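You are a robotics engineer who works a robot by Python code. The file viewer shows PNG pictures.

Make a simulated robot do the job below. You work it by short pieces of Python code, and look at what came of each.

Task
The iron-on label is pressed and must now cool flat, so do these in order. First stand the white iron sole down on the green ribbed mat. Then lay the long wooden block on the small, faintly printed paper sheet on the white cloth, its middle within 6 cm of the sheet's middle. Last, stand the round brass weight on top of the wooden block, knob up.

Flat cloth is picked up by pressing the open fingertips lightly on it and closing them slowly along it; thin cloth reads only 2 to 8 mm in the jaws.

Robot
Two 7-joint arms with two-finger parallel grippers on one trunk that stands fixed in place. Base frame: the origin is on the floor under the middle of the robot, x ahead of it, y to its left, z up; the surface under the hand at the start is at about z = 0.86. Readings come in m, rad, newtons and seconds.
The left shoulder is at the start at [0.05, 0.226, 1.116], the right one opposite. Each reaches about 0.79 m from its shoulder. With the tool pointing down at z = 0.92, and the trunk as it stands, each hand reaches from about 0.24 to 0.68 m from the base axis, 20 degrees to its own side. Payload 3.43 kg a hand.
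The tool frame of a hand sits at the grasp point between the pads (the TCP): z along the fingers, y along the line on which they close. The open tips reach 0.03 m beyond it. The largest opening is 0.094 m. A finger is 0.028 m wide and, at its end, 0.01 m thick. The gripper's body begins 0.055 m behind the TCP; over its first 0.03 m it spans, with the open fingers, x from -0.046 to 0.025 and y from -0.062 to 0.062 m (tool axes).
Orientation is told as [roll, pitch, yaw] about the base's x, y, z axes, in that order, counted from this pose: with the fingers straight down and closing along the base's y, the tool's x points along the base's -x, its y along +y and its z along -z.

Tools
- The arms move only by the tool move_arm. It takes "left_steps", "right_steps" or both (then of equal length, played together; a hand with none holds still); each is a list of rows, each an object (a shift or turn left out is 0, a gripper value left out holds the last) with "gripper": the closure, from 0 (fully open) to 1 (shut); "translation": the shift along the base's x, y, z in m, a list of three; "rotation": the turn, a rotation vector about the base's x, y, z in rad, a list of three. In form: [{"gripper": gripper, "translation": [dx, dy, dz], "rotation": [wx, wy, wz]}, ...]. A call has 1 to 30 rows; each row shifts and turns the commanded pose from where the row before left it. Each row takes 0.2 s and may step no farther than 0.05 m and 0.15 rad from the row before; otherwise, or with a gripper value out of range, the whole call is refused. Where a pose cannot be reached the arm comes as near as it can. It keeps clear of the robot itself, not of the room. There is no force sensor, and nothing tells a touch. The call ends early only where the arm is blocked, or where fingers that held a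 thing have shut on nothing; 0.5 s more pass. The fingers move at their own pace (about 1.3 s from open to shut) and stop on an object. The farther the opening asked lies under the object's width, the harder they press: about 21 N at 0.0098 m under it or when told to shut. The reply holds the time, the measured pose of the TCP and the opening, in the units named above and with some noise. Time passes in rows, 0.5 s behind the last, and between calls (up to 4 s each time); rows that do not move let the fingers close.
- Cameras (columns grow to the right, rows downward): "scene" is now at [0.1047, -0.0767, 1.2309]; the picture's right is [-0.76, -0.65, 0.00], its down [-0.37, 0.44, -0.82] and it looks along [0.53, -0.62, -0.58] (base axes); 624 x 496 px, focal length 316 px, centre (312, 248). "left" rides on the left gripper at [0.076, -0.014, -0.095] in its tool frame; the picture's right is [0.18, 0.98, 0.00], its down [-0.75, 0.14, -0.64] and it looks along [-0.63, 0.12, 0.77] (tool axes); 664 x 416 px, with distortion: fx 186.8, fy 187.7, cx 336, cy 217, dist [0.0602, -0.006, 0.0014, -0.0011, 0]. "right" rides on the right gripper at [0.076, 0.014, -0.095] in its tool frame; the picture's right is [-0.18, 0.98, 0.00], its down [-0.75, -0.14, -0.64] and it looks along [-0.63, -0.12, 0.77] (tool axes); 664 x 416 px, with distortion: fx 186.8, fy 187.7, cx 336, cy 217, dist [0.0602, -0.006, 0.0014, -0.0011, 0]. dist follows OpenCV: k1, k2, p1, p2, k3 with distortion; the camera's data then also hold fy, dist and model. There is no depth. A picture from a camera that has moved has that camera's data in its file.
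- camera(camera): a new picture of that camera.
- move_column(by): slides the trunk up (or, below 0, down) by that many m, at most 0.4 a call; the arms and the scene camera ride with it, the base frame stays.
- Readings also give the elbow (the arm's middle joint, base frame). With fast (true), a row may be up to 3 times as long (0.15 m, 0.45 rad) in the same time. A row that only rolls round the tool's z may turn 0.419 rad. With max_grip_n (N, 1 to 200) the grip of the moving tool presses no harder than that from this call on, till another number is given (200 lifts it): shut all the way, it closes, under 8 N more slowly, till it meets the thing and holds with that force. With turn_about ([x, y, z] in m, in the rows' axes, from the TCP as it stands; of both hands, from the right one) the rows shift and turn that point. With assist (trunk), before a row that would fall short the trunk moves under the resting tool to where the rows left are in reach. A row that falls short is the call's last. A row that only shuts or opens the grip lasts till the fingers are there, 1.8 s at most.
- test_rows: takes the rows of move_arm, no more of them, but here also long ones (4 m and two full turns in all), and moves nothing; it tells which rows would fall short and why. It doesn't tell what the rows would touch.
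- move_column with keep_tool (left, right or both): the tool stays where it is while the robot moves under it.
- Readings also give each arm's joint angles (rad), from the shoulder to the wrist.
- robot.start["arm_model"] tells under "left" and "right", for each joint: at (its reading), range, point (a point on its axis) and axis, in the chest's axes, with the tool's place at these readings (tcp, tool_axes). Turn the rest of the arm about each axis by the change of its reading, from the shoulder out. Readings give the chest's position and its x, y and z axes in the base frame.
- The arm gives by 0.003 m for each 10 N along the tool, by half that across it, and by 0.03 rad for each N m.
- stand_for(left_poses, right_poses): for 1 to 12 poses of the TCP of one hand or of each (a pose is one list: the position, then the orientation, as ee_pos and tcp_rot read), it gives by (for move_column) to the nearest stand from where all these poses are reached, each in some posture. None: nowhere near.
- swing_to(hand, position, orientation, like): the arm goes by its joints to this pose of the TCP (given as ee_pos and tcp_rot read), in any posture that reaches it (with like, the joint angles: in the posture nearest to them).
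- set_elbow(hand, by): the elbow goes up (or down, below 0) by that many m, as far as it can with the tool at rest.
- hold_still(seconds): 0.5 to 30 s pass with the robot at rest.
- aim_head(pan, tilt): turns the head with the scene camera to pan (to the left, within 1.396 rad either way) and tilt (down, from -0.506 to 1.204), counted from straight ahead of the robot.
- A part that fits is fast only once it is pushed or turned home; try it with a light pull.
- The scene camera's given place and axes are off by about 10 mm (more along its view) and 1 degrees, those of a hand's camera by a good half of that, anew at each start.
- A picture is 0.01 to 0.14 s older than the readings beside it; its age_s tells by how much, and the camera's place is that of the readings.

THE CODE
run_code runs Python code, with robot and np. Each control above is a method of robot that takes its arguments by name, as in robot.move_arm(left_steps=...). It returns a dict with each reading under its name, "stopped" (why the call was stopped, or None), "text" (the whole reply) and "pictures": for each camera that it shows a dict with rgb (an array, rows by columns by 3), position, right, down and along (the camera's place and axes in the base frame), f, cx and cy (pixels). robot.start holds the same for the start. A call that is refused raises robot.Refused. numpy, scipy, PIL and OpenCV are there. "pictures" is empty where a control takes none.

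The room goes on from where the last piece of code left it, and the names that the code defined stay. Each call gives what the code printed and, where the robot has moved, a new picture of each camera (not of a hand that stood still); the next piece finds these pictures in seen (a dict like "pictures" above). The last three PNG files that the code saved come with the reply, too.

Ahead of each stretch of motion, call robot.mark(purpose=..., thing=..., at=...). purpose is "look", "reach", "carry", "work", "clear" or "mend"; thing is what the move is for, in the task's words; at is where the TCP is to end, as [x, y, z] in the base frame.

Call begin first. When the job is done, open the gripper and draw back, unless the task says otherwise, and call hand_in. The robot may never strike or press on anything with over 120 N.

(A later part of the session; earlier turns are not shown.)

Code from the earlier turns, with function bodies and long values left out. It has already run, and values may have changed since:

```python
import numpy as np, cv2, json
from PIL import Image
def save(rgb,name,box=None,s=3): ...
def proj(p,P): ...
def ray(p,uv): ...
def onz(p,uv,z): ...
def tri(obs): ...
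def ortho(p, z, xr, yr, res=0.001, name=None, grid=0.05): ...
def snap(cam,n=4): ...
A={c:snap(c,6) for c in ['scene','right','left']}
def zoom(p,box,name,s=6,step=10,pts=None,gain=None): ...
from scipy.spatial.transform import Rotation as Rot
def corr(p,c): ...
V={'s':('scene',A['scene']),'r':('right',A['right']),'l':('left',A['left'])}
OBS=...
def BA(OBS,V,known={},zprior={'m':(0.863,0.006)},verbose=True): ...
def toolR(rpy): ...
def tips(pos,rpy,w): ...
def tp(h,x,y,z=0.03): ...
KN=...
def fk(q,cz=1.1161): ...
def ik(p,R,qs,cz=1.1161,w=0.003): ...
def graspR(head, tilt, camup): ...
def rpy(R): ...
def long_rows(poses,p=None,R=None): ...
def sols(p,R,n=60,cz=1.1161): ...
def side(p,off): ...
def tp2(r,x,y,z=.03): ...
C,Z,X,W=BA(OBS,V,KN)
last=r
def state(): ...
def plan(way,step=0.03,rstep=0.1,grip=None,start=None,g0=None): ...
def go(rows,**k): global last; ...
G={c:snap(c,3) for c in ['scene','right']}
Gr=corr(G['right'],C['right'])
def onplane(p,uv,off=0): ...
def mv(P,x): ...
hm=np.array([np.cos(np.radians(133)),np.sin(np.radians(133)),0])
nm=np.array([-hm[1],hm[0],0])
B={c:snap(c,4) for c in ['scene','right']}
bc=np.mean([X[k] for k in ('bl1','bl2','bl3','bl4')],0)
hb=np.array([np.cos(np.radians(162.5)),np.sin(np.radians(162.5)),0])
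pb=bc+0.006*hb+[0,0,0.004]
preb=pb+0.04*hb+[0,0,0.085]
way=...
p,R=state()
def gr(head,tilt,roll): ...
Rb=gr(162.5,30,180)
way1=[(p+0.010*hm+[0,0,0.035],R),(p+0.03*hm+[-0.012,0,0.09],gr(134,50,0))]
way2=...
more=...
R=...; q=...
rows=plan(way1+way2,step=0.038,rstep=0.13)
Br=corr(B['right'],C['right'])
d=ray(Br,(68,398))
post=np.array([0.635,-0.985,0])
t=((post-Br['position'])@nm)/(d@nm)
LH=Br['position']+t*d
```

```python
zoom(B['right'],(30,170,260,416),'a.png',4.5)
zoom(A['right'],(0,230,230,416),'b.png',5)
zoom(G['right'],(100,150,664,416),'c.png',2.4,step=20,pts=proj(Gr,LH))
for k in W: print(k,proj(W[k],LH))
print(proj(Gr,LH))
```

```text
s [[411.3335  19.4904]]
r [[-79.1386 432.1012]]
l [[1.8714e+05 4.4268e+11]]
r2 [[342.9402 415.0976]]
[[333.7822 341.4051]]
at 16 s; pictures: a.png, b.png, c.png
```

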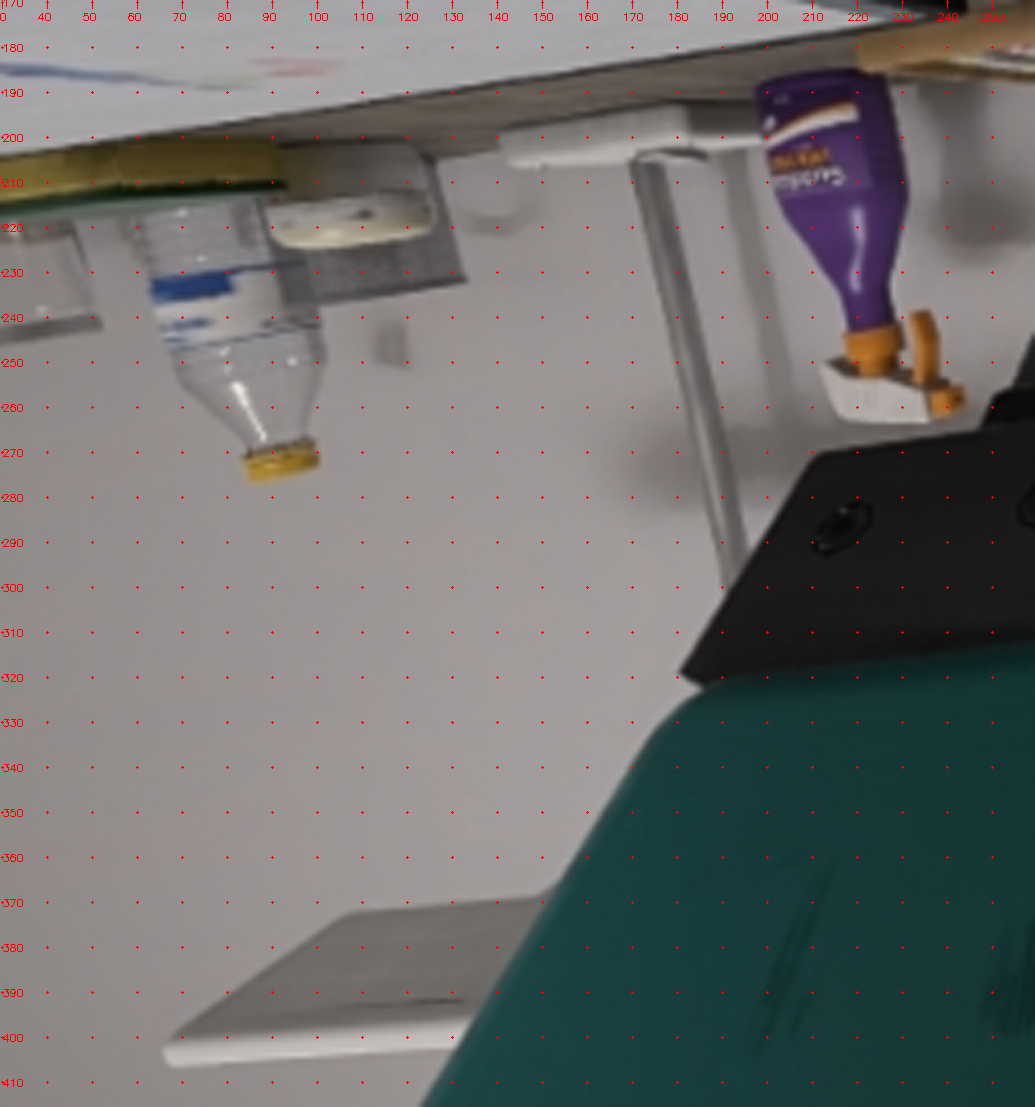

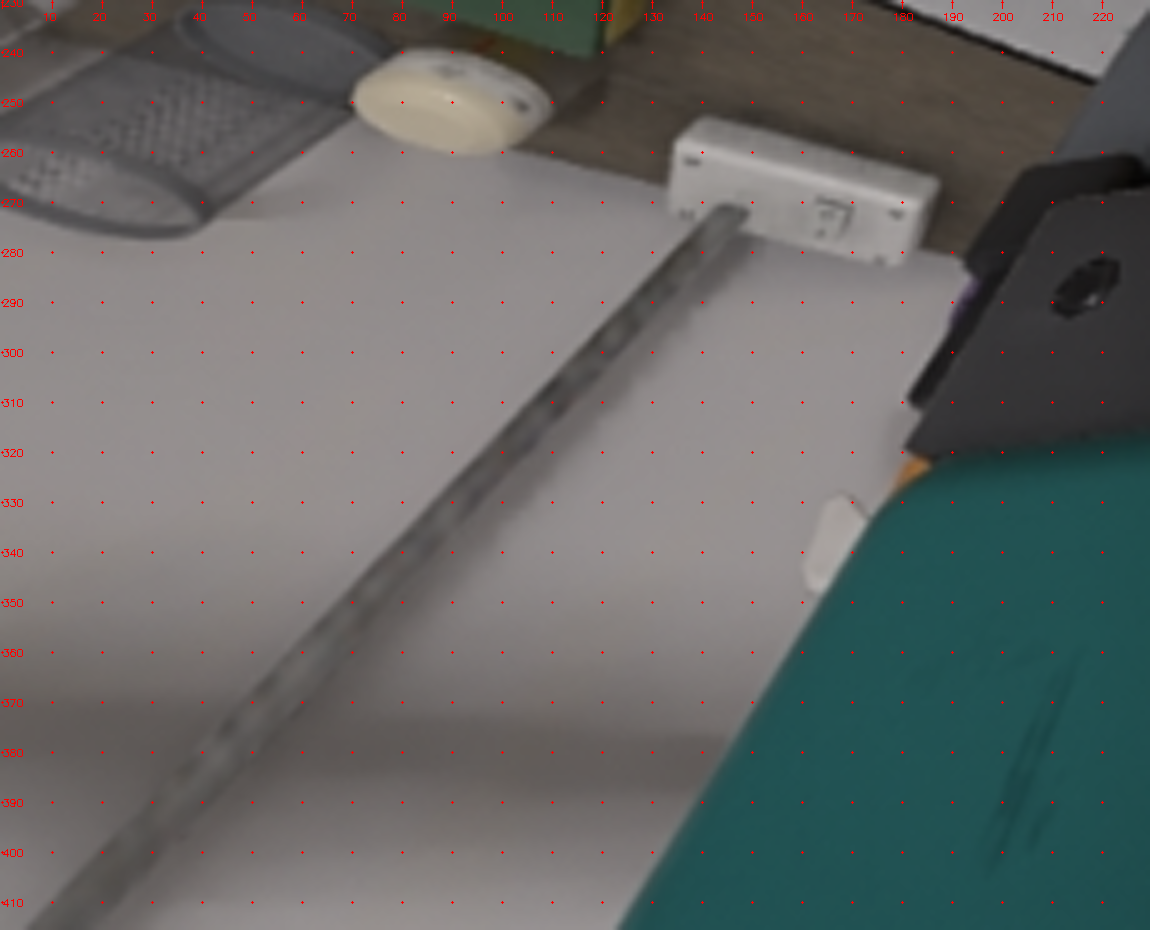

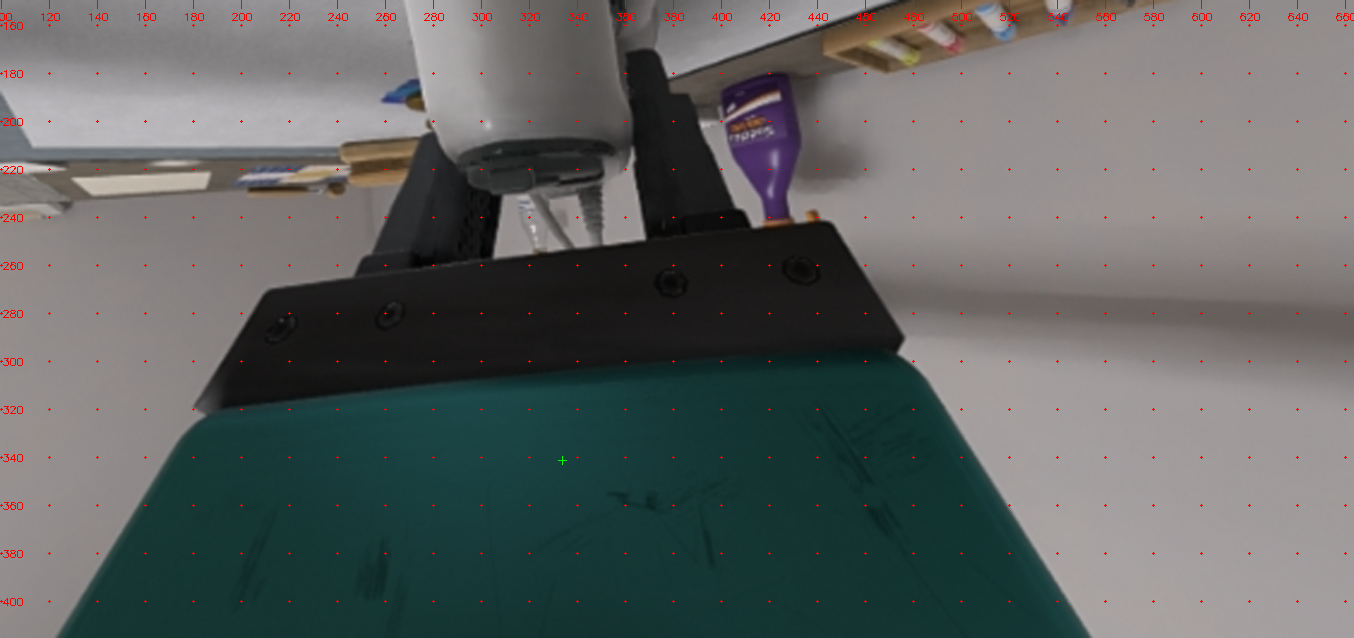

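```python
wallp=onz(W['s'],(330,152.5),0.859); print(wallp)
d=ray(Br,(106,372)); t=((wallp-Br['position'])@hm)/(d@hm); bk=Br['position']+t*d; fr=onz(Br,(67,401),bk[2]); print(bk,fr,(fr-wallp)@hm,(fr-bk)@nm)
print([round(float((w[0]-wallp)@hm),3) for w in way2+more])
```

```text
[ 0.7391 -0.9199  0.859 ]
[ 0.3347 -1.297   1.4485] [ 0.2753 -1.2204  1.4485] 0.09652535532617891 -0.008789816730875637
[0.506, 0.472, 0.413, 0.406, 0.371, 0.371, 0.483, 0.483]
at 16 s; pictures: none, as the robot has not moved
```

```python
robot.mark(purpose='clear',thing='white iron',at=[float(v) for v in way1[-1][0]])
op=[{'gripper':0.0,'translation':[0,0,0.002]},{'gripper':0.0}]
go(op+plan(way1,step=0.03,rstep=0.1))
B={c:snap(c,2) for c in ['scene','right']}
zoom(B['scene'],(40,130,260,320),'a.png',5)
save(B['right']['rgb'],'b.png',None,2)
assert last['stopped'] is None
robot.mark(purpose='reach',thing='long wooden block',at=[float(v) for v in pb])
rows=plan(way2,step=0.04,rstep=0.14);print(len(rows))
go(rows)
```

```text
{'stopped': None, 't': 18.1, 'right_ee_pos': [0.7027, -0.2539, 1.0478], 'right_tcp_rot': [0.0, -0.868, -0.8], 'right_grip_width': 0.0943, 'right_joint angles': [1.868, 0.248, -2.051, 0.874, -1.962, 1.316, -1.644], 'right_elbow': [0.3428, -0.2838, 1.1944], 'chest position': [-0.0011, -0.0001, 1.1158]}
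24
{'stopped': None, 't': 24.0, 'right_ee_pos': [0.2844, -0.7853, 1.0037], 'right_tcp_rot': [-0.001, 0.526, 2.839], 'right_grip_width': 0.0943, 'right_joint angles': [2.267, 1.754, -1.791, 0.929, -1.682, 1.414, -0.546], 'right_elbow': [0.0259, -0.5286, 1.0903], 'chest position': [0.0005, 0.0001, 1.1159]}
at 24 s; pictures: scene, right, a.png, b.png
```

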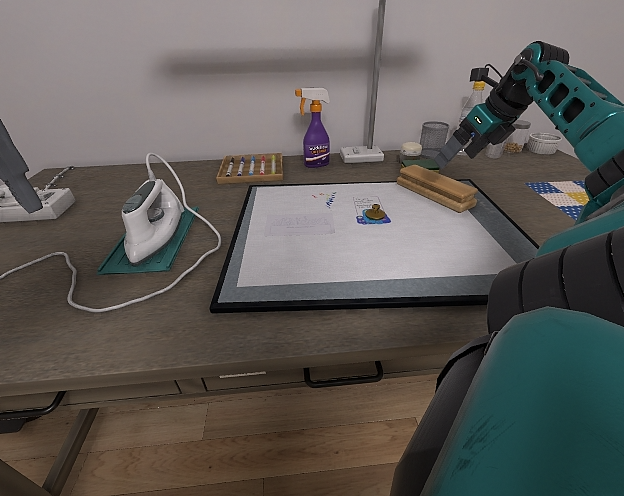

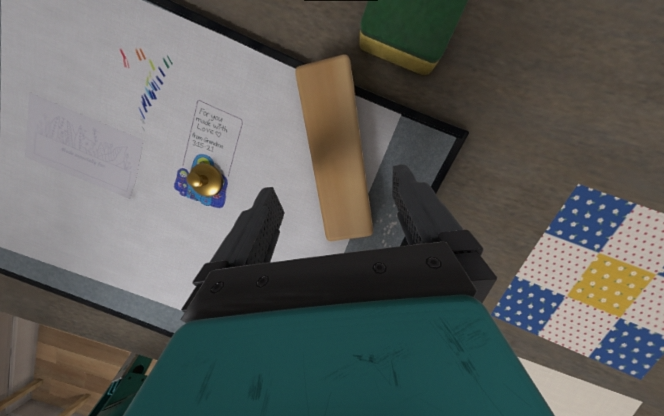

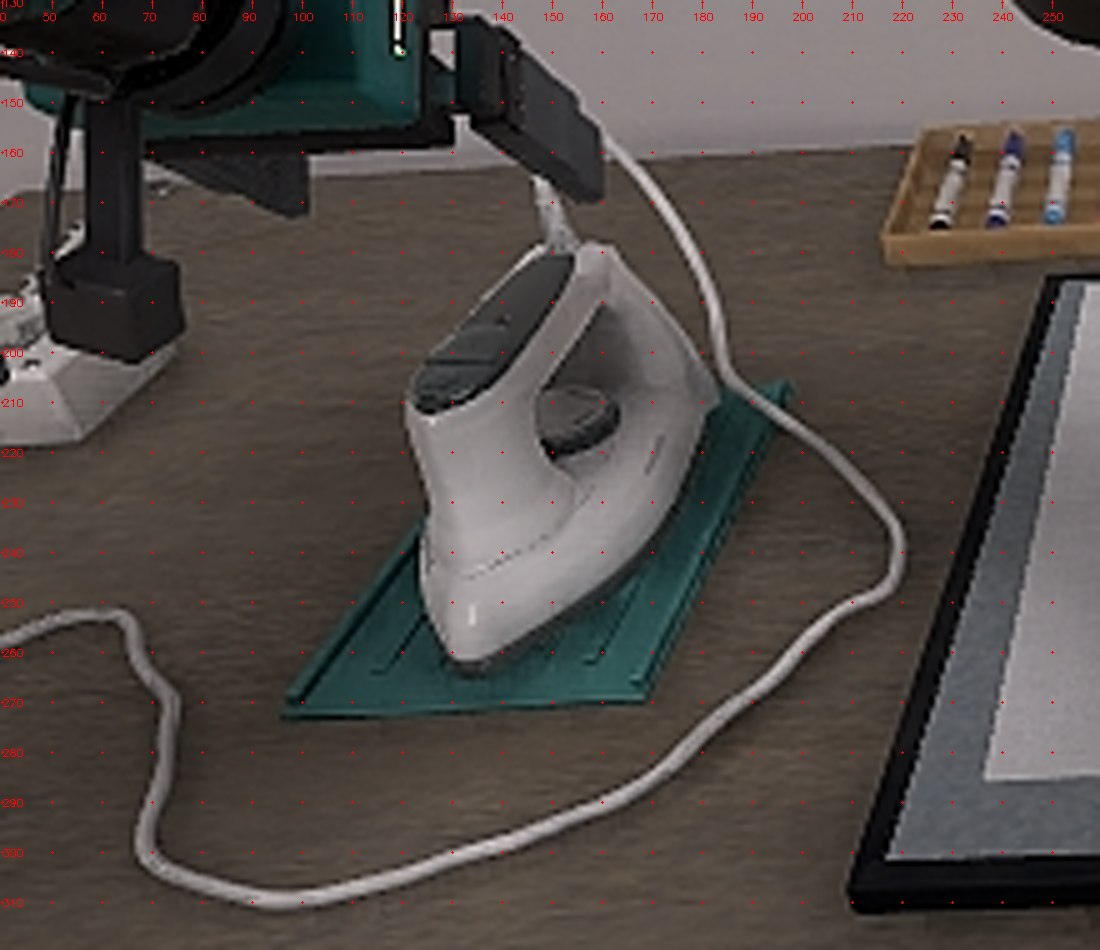

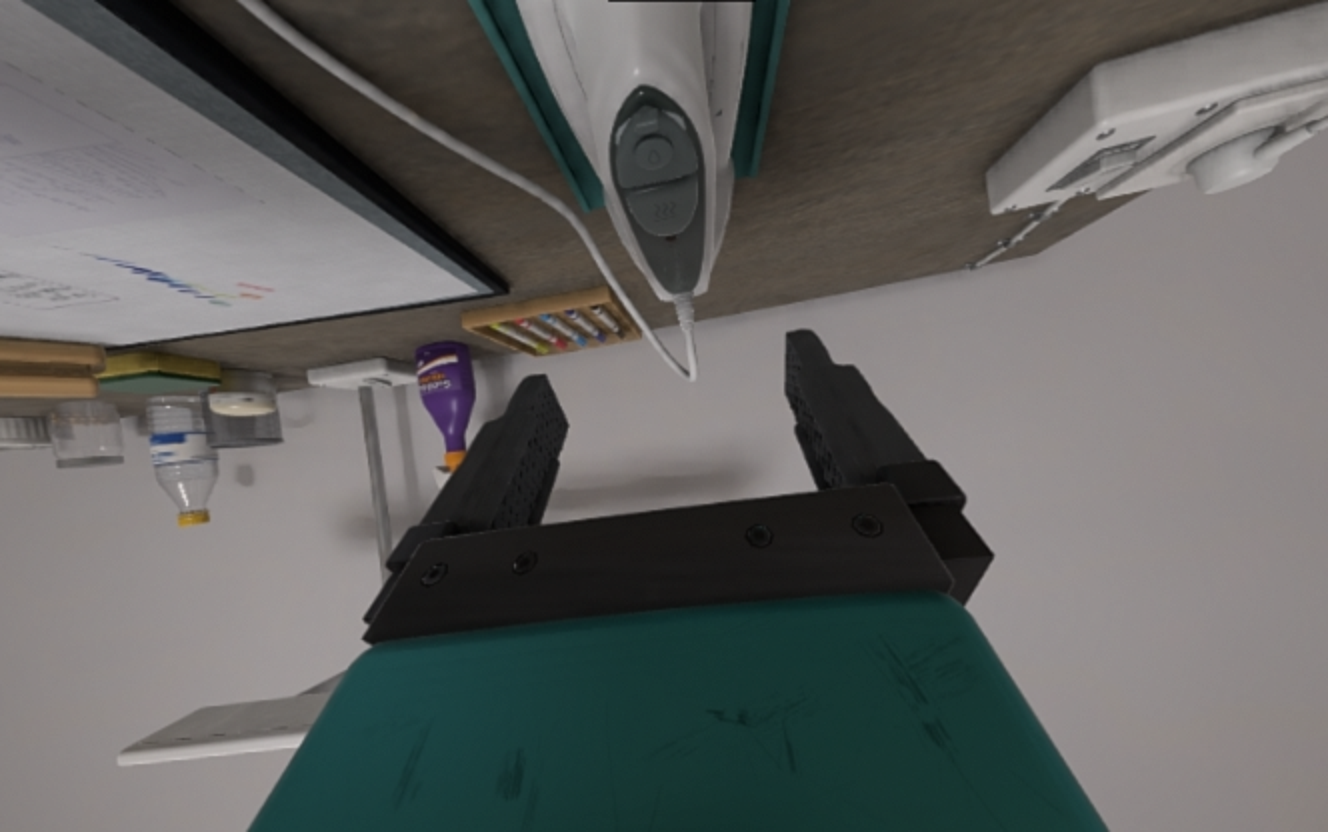

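```python
K={c:snap(c,6) for c in ['scene','right']}
Kr=corr(K['right'],C['right']);Ks=corr(K['scene'],C['scene'])
XX=np.array(list(X.values()))
zoom(Kr,(10,40,260,230),'a.png',5.5,pts=proj(Kr,XX),gain=(30,160))
zoom(Kr,(280,40,480,260),'b.png',5,pts=proj(Kr,XX))
zoom(Ks,(250,180,410,250),'c.png',8,gain=(40,200))
```

```text
at 24 s; pictures: a.png, b.png, c.png
```

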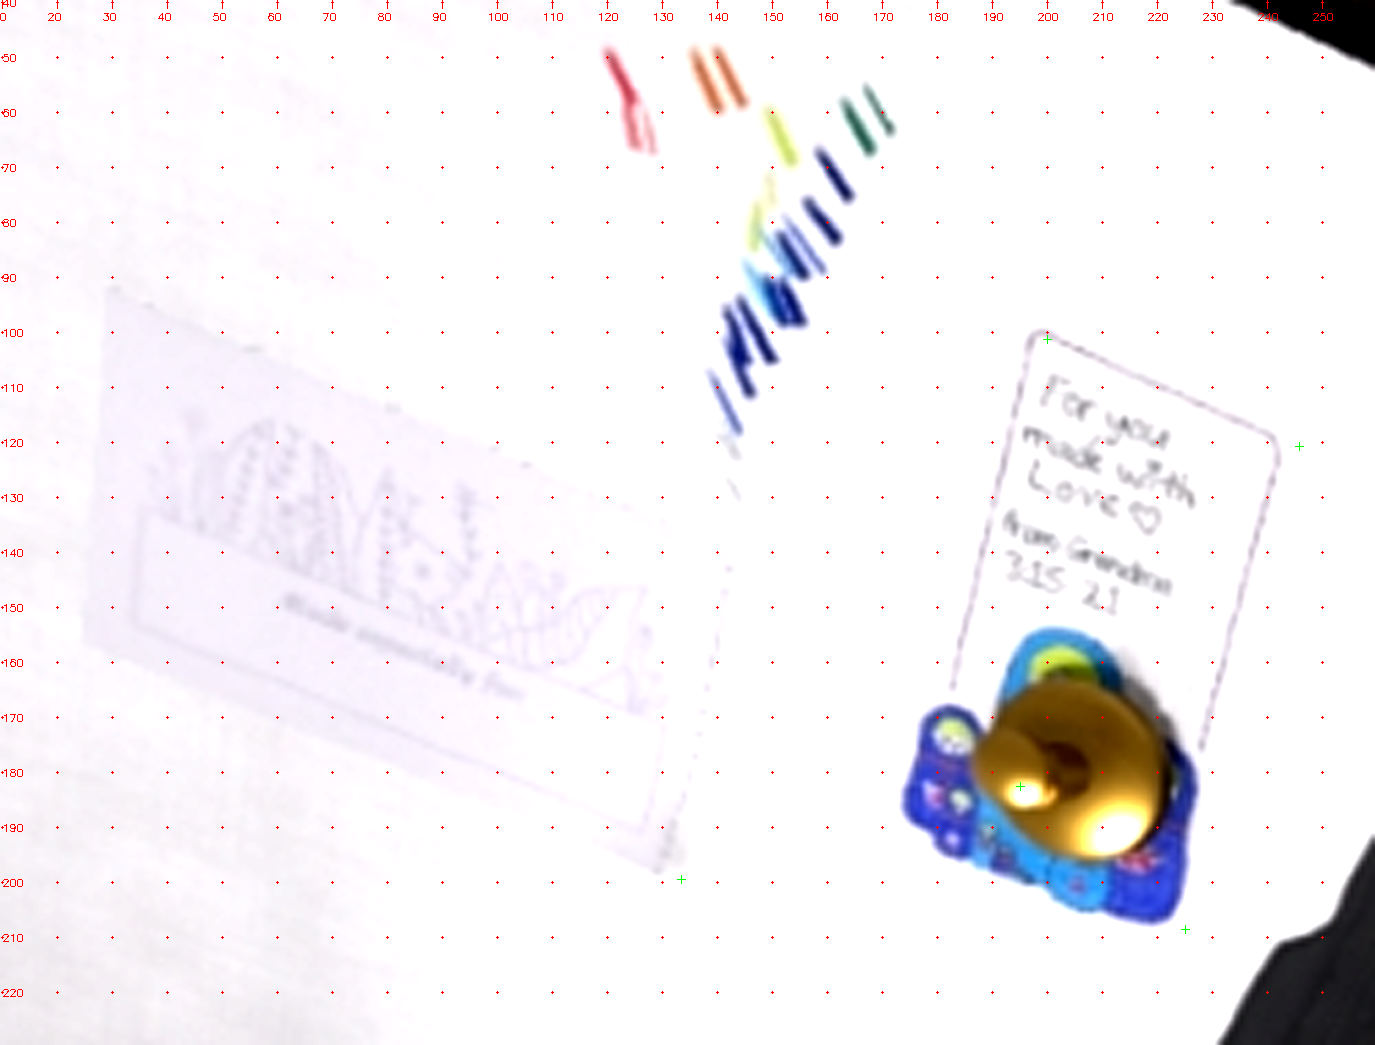

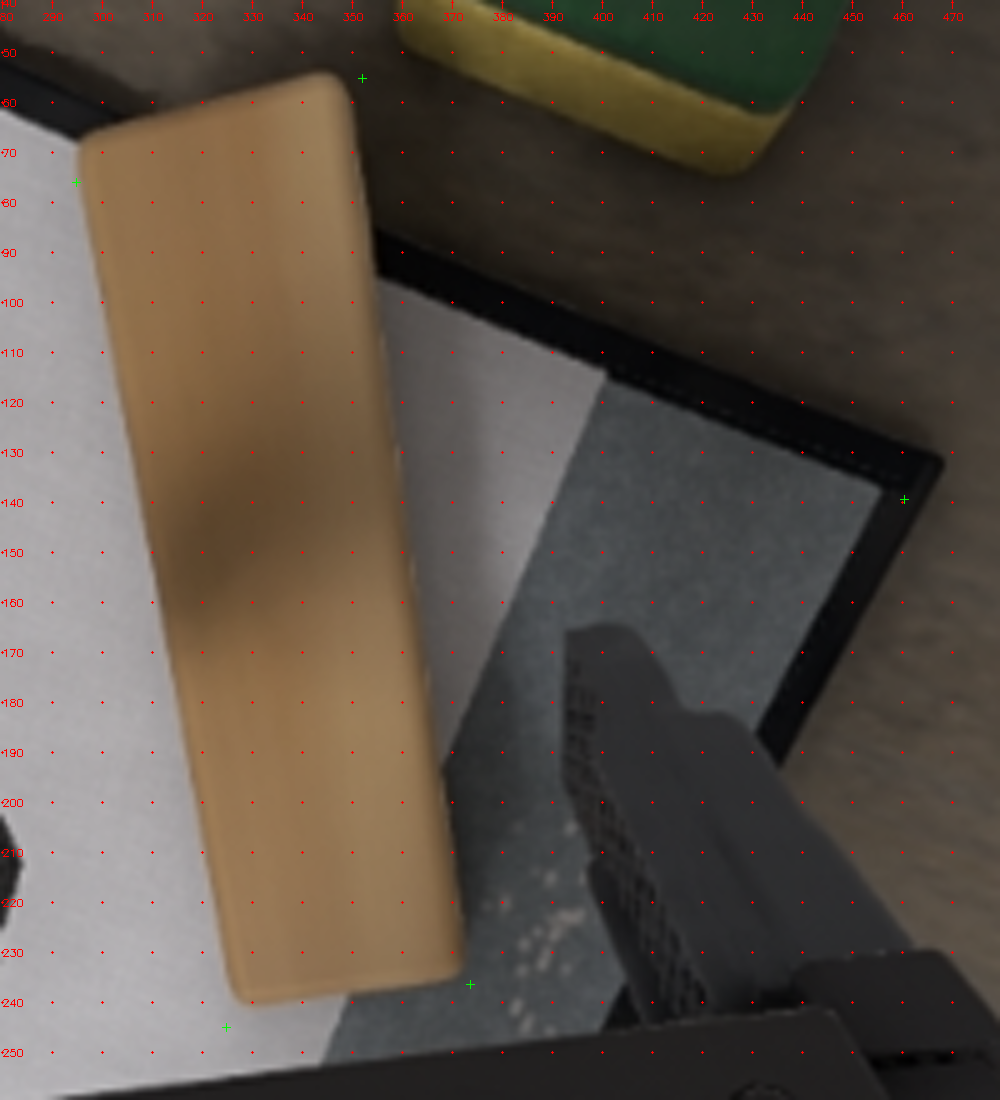

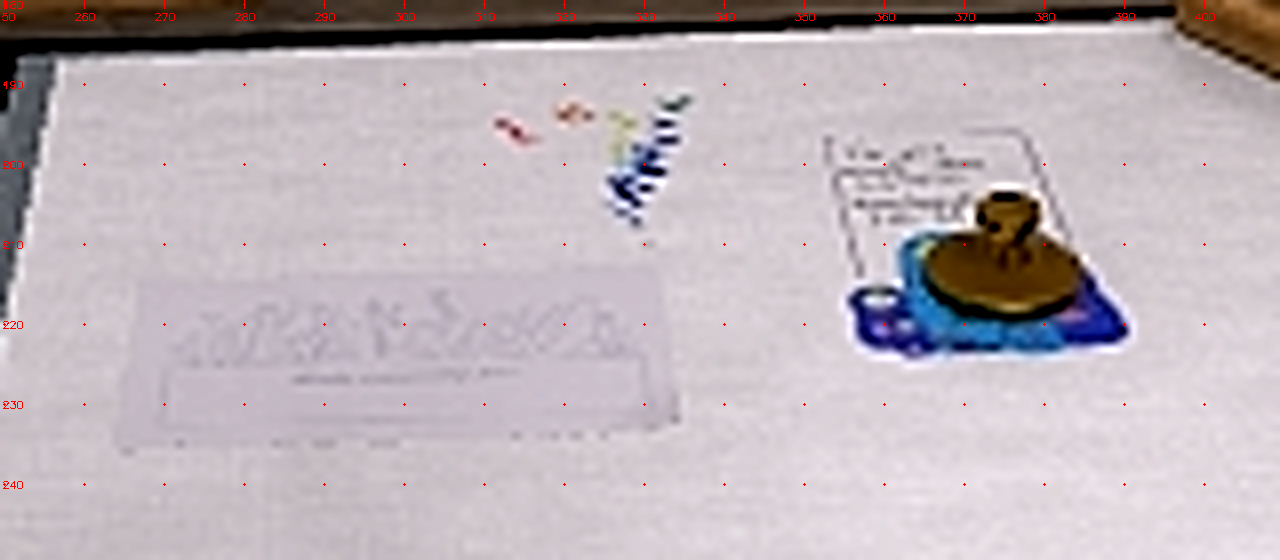

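```python
V['r3']=('right',K['right']);V['s3']=('scene',K['scene'])
for n,uv in {'padFR':(456,137.3),'lab1':(197.3,99.3),'lab2':(243,119.3),'blue':(222.5,206.8),'shNR':(131.5,198.5)}.items(): OBS[n][0]['r3']=uv
OBS['knob']=({'s':(375.6,205.5),'r':(203,197.7),'r2':(307.7,227),'r3':(194,179.5)},None)
OBS['shFL']=({'s3':(266.5,214.3),'r3':(28.7,91.5)},'b')
OBS['shNL']=({'s3':(263.7,235.7),'r3':(25,156.5)},'b')
OBS['shFR']=({'s3':(331.7,212.3),'r3':(143,138.5)},'b')
OBS['disc']=({'s3':(375,213.3),'r3':(205.5,179.3),'r':(207,194.3),'r2':(308.3,220.3)},None)
for k in ('bl1','bl2','bl3','bl4'): OBS[k]=(OBS[k][0],None)
C,Z,X,W=BA(OBS,V,KN)
sc=np.mean([X[k] for k in ('shFL','shNL','shFR','shNR')],0);d=X['shFL']+X['shNL']-X['shFR']-X['shNR'];print('sheet',sc,np.degrees(np.arctan2(d[1],d[0])),np.linalg.norm(d)/2)
ims=[np.hstack([ortho(W[k],z,(0.21,0.45),(-0.88,-0.72),0.0005,grid=0.02) for k in ('r3','r','s')]) for z in (0.912,0.918)]
Image.fromarray(np.vstack(ims)).save('a.png')
```

```text
cost 36.219378673668956
{'scene': array([-0.0094,  0.0017, -0.0193, -0.0197, -0.0029,  0.0188]), 'right': array([ 0.    , -0.0003, -0.0093,  0.0011,  0.0057, -0.0036]), 'left': array([ 0.0018, -0.0015, -0.0037,  0.0002,  0.0004, -0.0107])} {'b': np.float64(0.873224672064781), 'm': np.float64(0.8637161447010312), 'p': np.float64(0.8847714809182826)}
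padNL [ 0.4519 -0.2327  0.8731] {'s': (-0.1, 0.0), 'r': (-0.0, 0.1), 'l': (-0.1, -0.1)}
clNL [ 0.4556 -0.2758  0.8733] {'s': (0.4, -0.2), 'r': (0.2, -0.1), 'l': (0.2, 0.1)}
padFL [ 0.7334 -0.5573  0.8734] {'s': (0.4, -0.0), 'l': (0.3, 0.0), 'r2': (0.0, 0.1)}
padFR [ 0.2936 -0.9415  0.8736] {'s': (0.1, 0.0), 'r': (1.1, 0.4), 'r3': (0.6, 0.5)}
lab1 [ 0.4851 -0.6713  0.8734] {'s': (-0.0, 0.2), 'r': (-0.0, 0.1), 'r3': (0.0, 0.0)}
lab2 [ 0.4388 -0.7123  0.8732] {'s': (-0.6, -0.1), 'r': (-0.2, 0.1), 'r2': (-0.8, -0.2), 'r3': (0.1, -0.1)}
blue [ 0.3536 -0.6234  0.8735] {'s': (-0.0, -0.1), 'r': (0.4, -0.1), 'r2': (0.2, 0.3), 'r3': (0.2, 0.2)}
matNR [ 0.5999 -0.231   0.8637] {'s': (-0.0, -0.1), 'r': (-0.0, -0.1)}
matNL [ 0.6971 -0.1412  0.8638] {'s': (0.3, -0.2), 'l': (0.8, 0.1)}
matFR [ 0.7715 -0.4106  0.861 ] {'s': (0.4, -0.2), 'l': (0.0, 0.0), 'r2': (0.0, -0.1)}
led [ 0.5023 -0.4093  0.9678] {'s': (0.0, 0.3), 'l': (-0.0, 0.3), 'r2': (-0.1, 0.1)}
splitN [ 0.4866 -0.3725  0.9672] {'s': (-0.3, -1.4), 'r': (-1.2, -0.2), 'l': (0.0, -0.2), 'r2': (0.0, -0.3)}
splitF [ 0.5131 -0.3697  0.9683] {'s': (-0.4, -0.1), 'r': (-0.5, -0.3), 'l': (0.1, 0.2), 'r2': (-0.2, 0.1)}
bl1 [ 0.4157 -0.858   0.9163] {'s': (0.3, 0.0), 'r': (0.1, 0.1)}
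bl2 [ 0.4278 -0.7989  0.9165] {'s': (-0.2, -0.0), 'r': (-0.1, -0.1)}
bl3 [ 0.2528 -0.7426  0.9178] {'s': (0.1, -0.0), 'r': (0.0, 0.0)}
bl4 [ 0.238  -0.7984  0.9185] {'s': (-0.6, 0.1), 'r': (-0.2, -0.1)}
mk1 [ 0.8484 -0.5644  0.872 ] {'s': (-0.1, 0.3), 'l': (-0.2, 0.1), 'r2': (-0.0, 0.0)}
mk3 [ 0.7999 -0.6086  0.8741] {'s': (-0.1, 0.4), 'l': (0.1, 0.5), 'r2': (-0.2, 0.2)}
sc1 [ 0.6516 -0.888   0.8848] {'s': (-0.1, 0.0), 'r': (-0.1, -0.0)}
sc2 [ 0.5777 -0.9623  0.8848] {'s': (-0.4, -0.1), 'r': (-0.2, -0.2)}
sc3 [ 0.6249 -1.0088  0.8848] {'s': (-0.4, 0.1), 'r': (-0.2, -0.1)}
sc4 [ 0.699  -0.9346  0.8847] {'s': (0.4, -0.1), 'r': (0.3, 0.1)}
knob [ 0.3946 -0.6253  0.8968] {'s': (0.1, 0.2), 'r': (-0.2, 0.9), 'r2': (0.3, -0.3), 'r3': (0.0, 0.2)}
dF [ 0.4977 -0.3379  0.9675] {'s': (-0.7, 0.4), 'r': (1.1, -0.4), 'l': (-0.8, -0.5), 'r2': (0.4, 0.0)}
dR [ 0.5089 -0.4804  0.9649] {'s': (-0.1, 0.1), 'r': (-0.5, 1.2), 'r2': (-0.2, -0.4)}
tip [ 0.4957 -0.2983  0.8758] {'s': (0.1, 0.2), 'r': (0.3, -0.0), 'l': (-0.2, 0.1), 'r2': (0.1, -0.0)}
shNR [ 0.4216 -0.511   0.8738] {'s': (0.8, 0.4), 'r2': (0.0, -0.3), 'r3': (-0.1, -0.3)}
clFL [ 0.7195 -0.5616  0.8731] {'s': (-0.1, -0.7), 'l': (-0.0, -0.4), 'r2': (0.1, -0.2)}
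shFL [ 0.5911 -0.4764  0.8725] {'s3': (0.6, 0.2), 'r3': (-0.2, -0.1)}
shNL [ 0.5331 -0.4116  0.8725] {'s3': (0.3, -0.1), 'r3': (-0.2, 0.0)}
shFR [ 0.4794 -0.576   0.8731] {'s3': (0.0, -0.1), 'r3': (-0.0, 0.0)}
disc [ 0.3951 -0.6259  0.8781] {'s3': (-0.3, -0.2), 'r3': (0.2, 0.3), 'r': (0.1, 0.0), 'r2': (0.2, 0.1)}
sheet [ 0.5063 -0.4937  0.873 ] 41.7212345403401 0.14955390875049804
at 24 s; pictures: a.png
```

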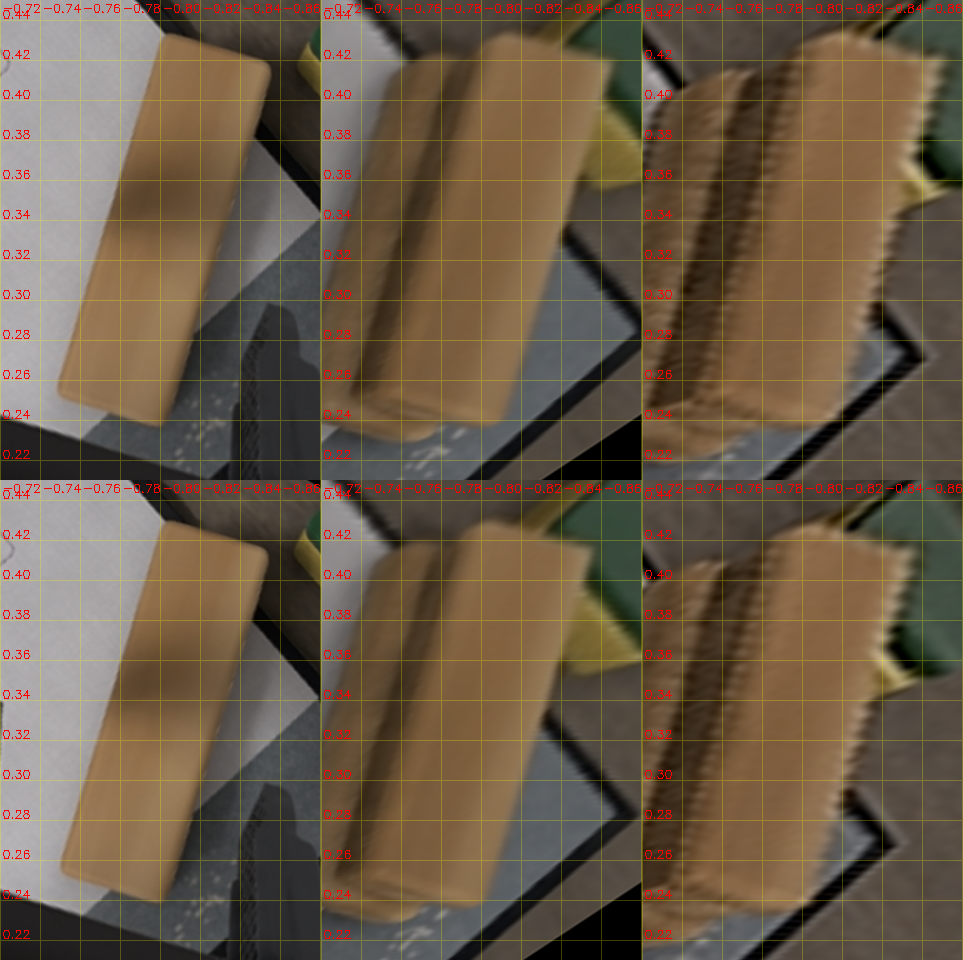

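```python
def hvec(a): return np.array([np.cos(np.radians(a)),np.sin(np.radians(a)),0])
Rb=gr(163.2,30,180); pb=np.array([0.335,-0.8015,0.923])+0.0075*hvec(163.2)
Rs=gr(221.7,30,180); ps=np.array([sc[0],sc[1],0.923])+0.0075*hvec(221.7)
wayb=[(pb+0.012*hvec(163.2)+[0,0,0.035],Rb),(pb,Rb)]
wayc=[(pb+[0,0.002,0.03],Rb),(pb+[0.015,0.05,0.065],gr(172,30,180)),(np.array([0.44,-0.60,0.993]),gr(202,30,180)),(ps+[-0.008,-0.012,0.055],gr(220,30,180)),(ps+[0,0,0.02],Rs)]
t=robot.test_rows(right_steps=long_rows(wayb+wayc+[(ps,Rs)],*state()))['text'];print(t)
assert t.startswith('every')
robot.mark(purpose='reach',thing='long wooden block',at=[float(v) for v in pb])
go(plan(wayb,step=0.022,grip=0.08))
B={c:snap(c,2) for c in ['scene','right']}
zoom(B['scene'],(370,120,520,230),'a.png',7)
go([{'gripper':1.0}])
G={c:snap(c,3) for c in ['scene','right']}; gpose=state()
```

```text
every row is in reach
{'stopped': None, 't': 25.8, 'right_ee_pos': [0.3295, -0.8001, 0.923], 'right_tcp_rot': [-0.001, 0.525, 2.847], 'right_grip_width': 0.086, 'right_joint angles': [2.021, 1.553, -2.203, 0.656, -1.082, 1.049, -0.721], 'right_elbow': [0.073, -0.5311, 1.1138], 'chest position': [0.0006, 0.0001, 1.1159]}
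{'stopped': None, 't': 27.4, 'right_ee_pos': [0.33, -0.7991, 0.9234], 'right_tcp_rot': [0.002, 0.526, 2.847], 'right_grip_width': 0.062, 'right_joint angles': [2.03, 1.562, -2.194, 0.672, -1.105, 1.049, -0.709], 'right_elbow': [0.0736, -0.5297, 1.1135], 'chest position': [0.0004, 0.0001, 1.1159]}
at 27 s; pictures: scene, right, a.png
```

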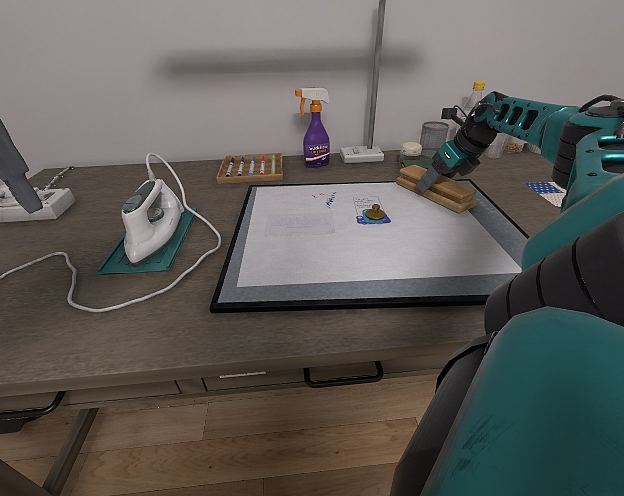

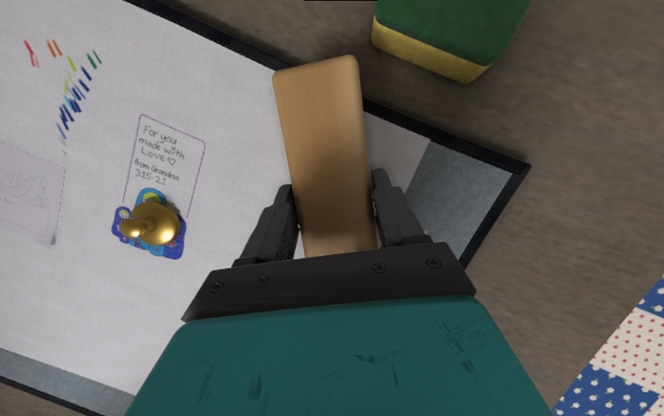

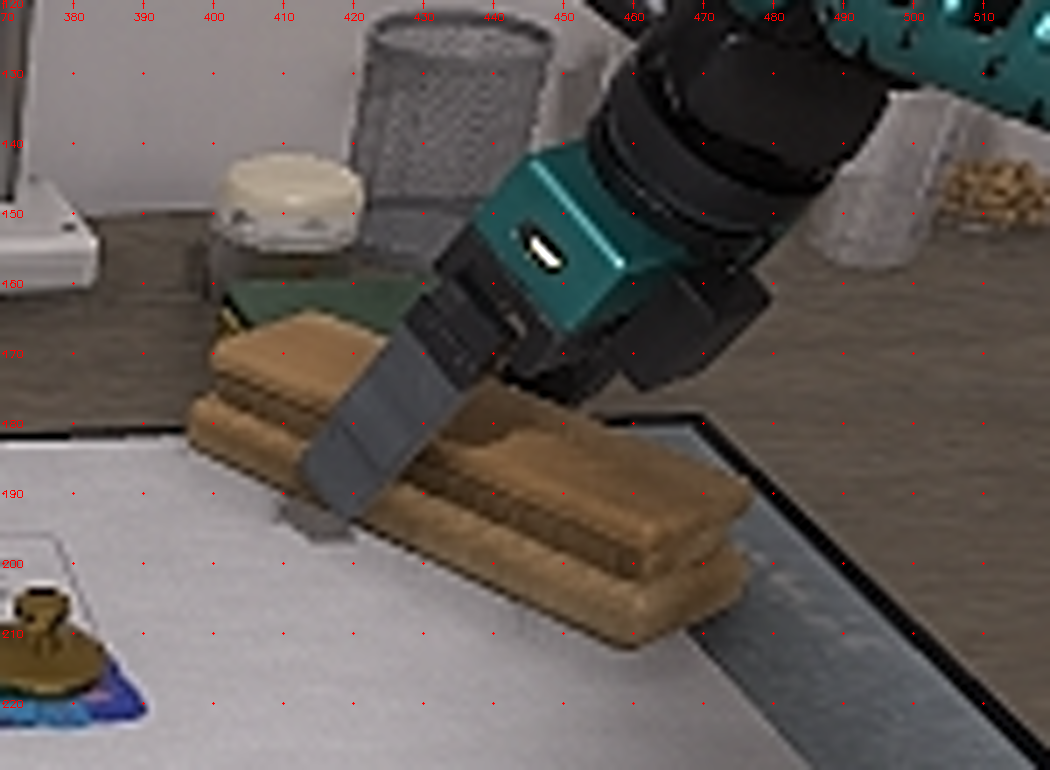

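```python
Gr=corr(G['right'],C['right']);Gs=corr(G['scene'],C['scene'])
zoom(Gr,(250,40,430,280),'a.png',4.5,gain=(0,140))
zoom(Gs,(385,150,485,220),'b.png',11,gain=(0,180))
ims=[ortho(Gr,z,(0.27,0.45),(-0.88,-0.72),0.0003,grid=0.02) for z in (0.912,)]
Image.fromarray(np.clip(ims[0]*1.6,0,255).astype(np.uint8)).save('c.png')
n=hvec(163.2+90)
for z in (0.906,0.912,0.918):
    print(z,[round(float((onz(Gr,uv,z)-gpose[0])@n),4) for uv in ((273.5,76),(358,62),(292,180),(370,170),(305,255),(377,247))])
```

```text
0.906 [-0.0304, 0.0287, -0.0324, 0.0283, -0.0337, 0.0261]
0.912 [-0.0286, 0.0281, -0.0305, 0.0277, -0.0318, 0.0257]
0.918 [-0.0268, 0.0275, -0.0286, 0.0271, -0.0298, 0.0252]
at 27 s; pictures: a.png, b.png, c.png
```

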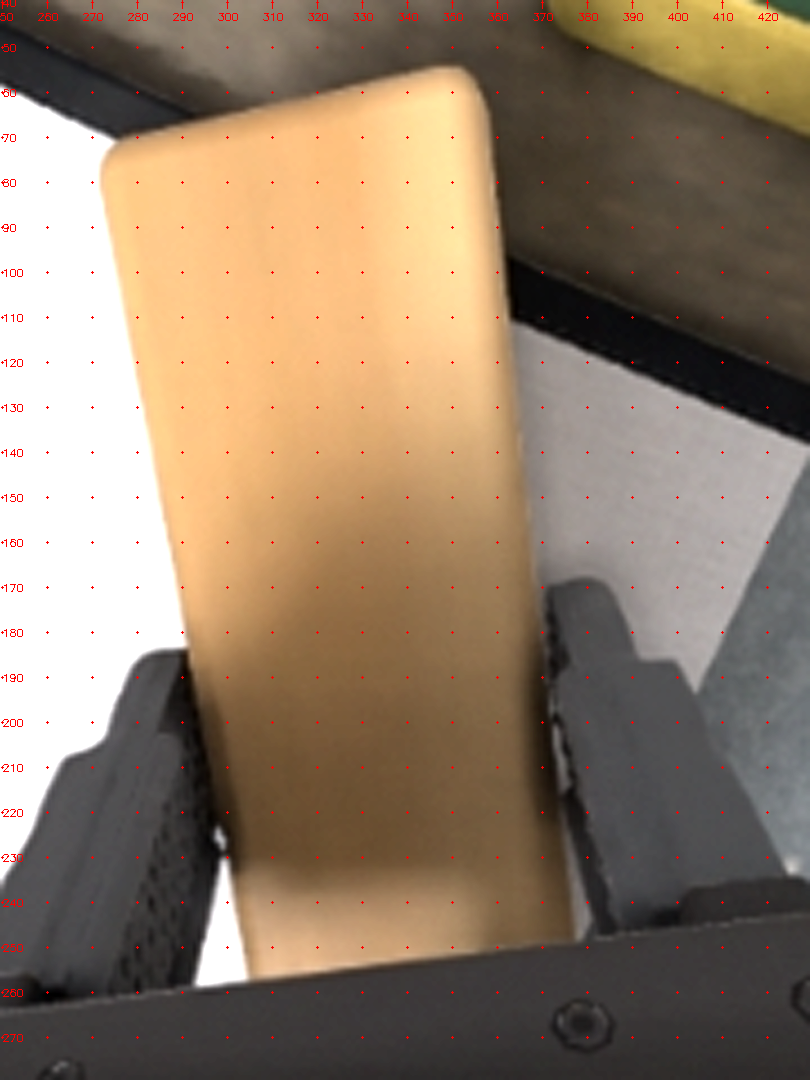

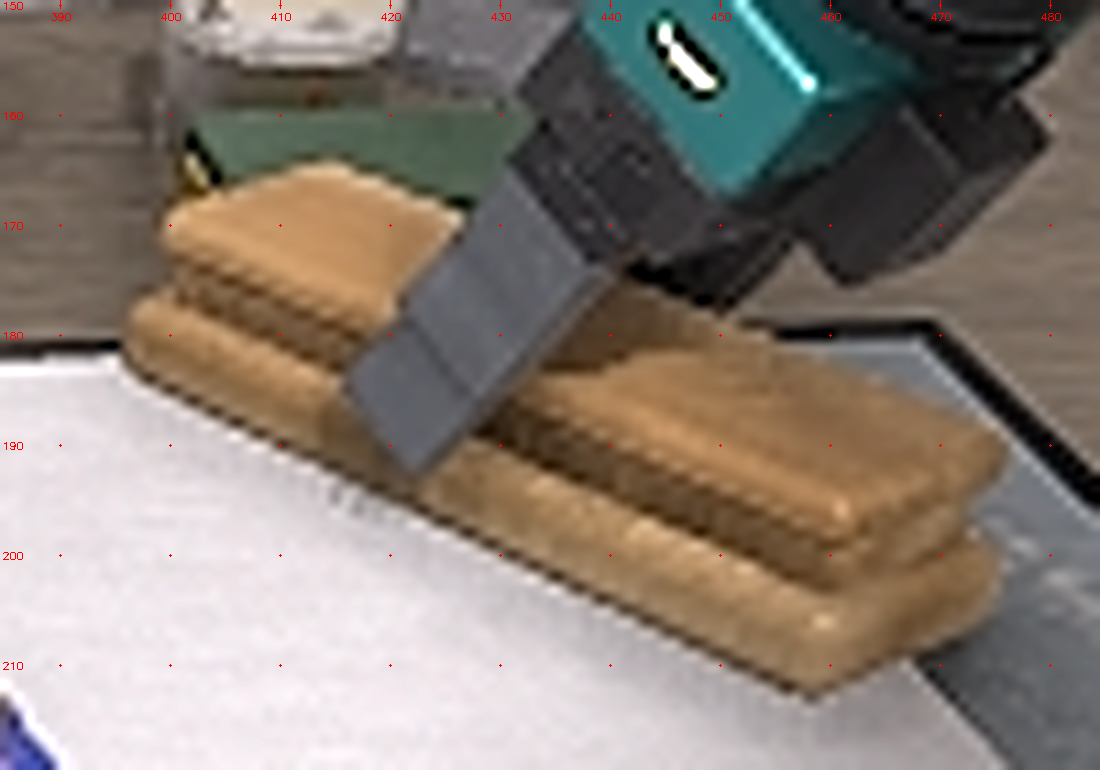

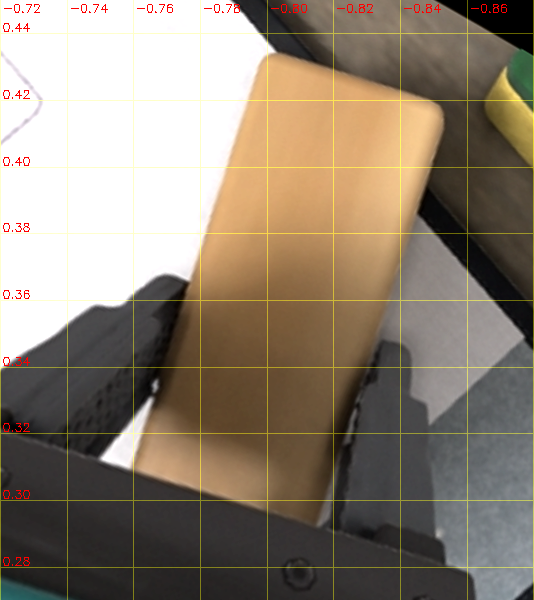

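```python
robot.mark(purpose='carry',thing='long wooden block',at=[float(v) for v in ps])
p,R=state()
go(plan([(p+[0,0.003,0.028],R)],step=0.01))
B={c:snap(c,3) for c in ['scene','right']}
zoom(B['scene'],(385,140,495,220),'a.png',10,gain=(0,180))
Image.fromarray(np.dstack([G['right']['rgb'][...,0],B['right']['rgb'][...,0],B['right']['rgb'][...,0]])).resize((1328,832)).save('b.png')
```

```text
{'stopped': None, 't': 29.0, 'right_ee_pos': [0.3293, -0.7965, 0.9528], 'right_tcp_rot': [-0.003, 0.524, 2.844], 'right_grip_width': 0.0634, 'right_joint angles': [2.103, 1.583, -2.087, 0.702, -1.279, 1.147, -0.649], 'right_elbow': [0.066, -0.5304, 1.1138], 'chest position': [0.0005, 0.0001, 1.1159]}
at 29 s; pictures: scene, right, a.png, b.png
```

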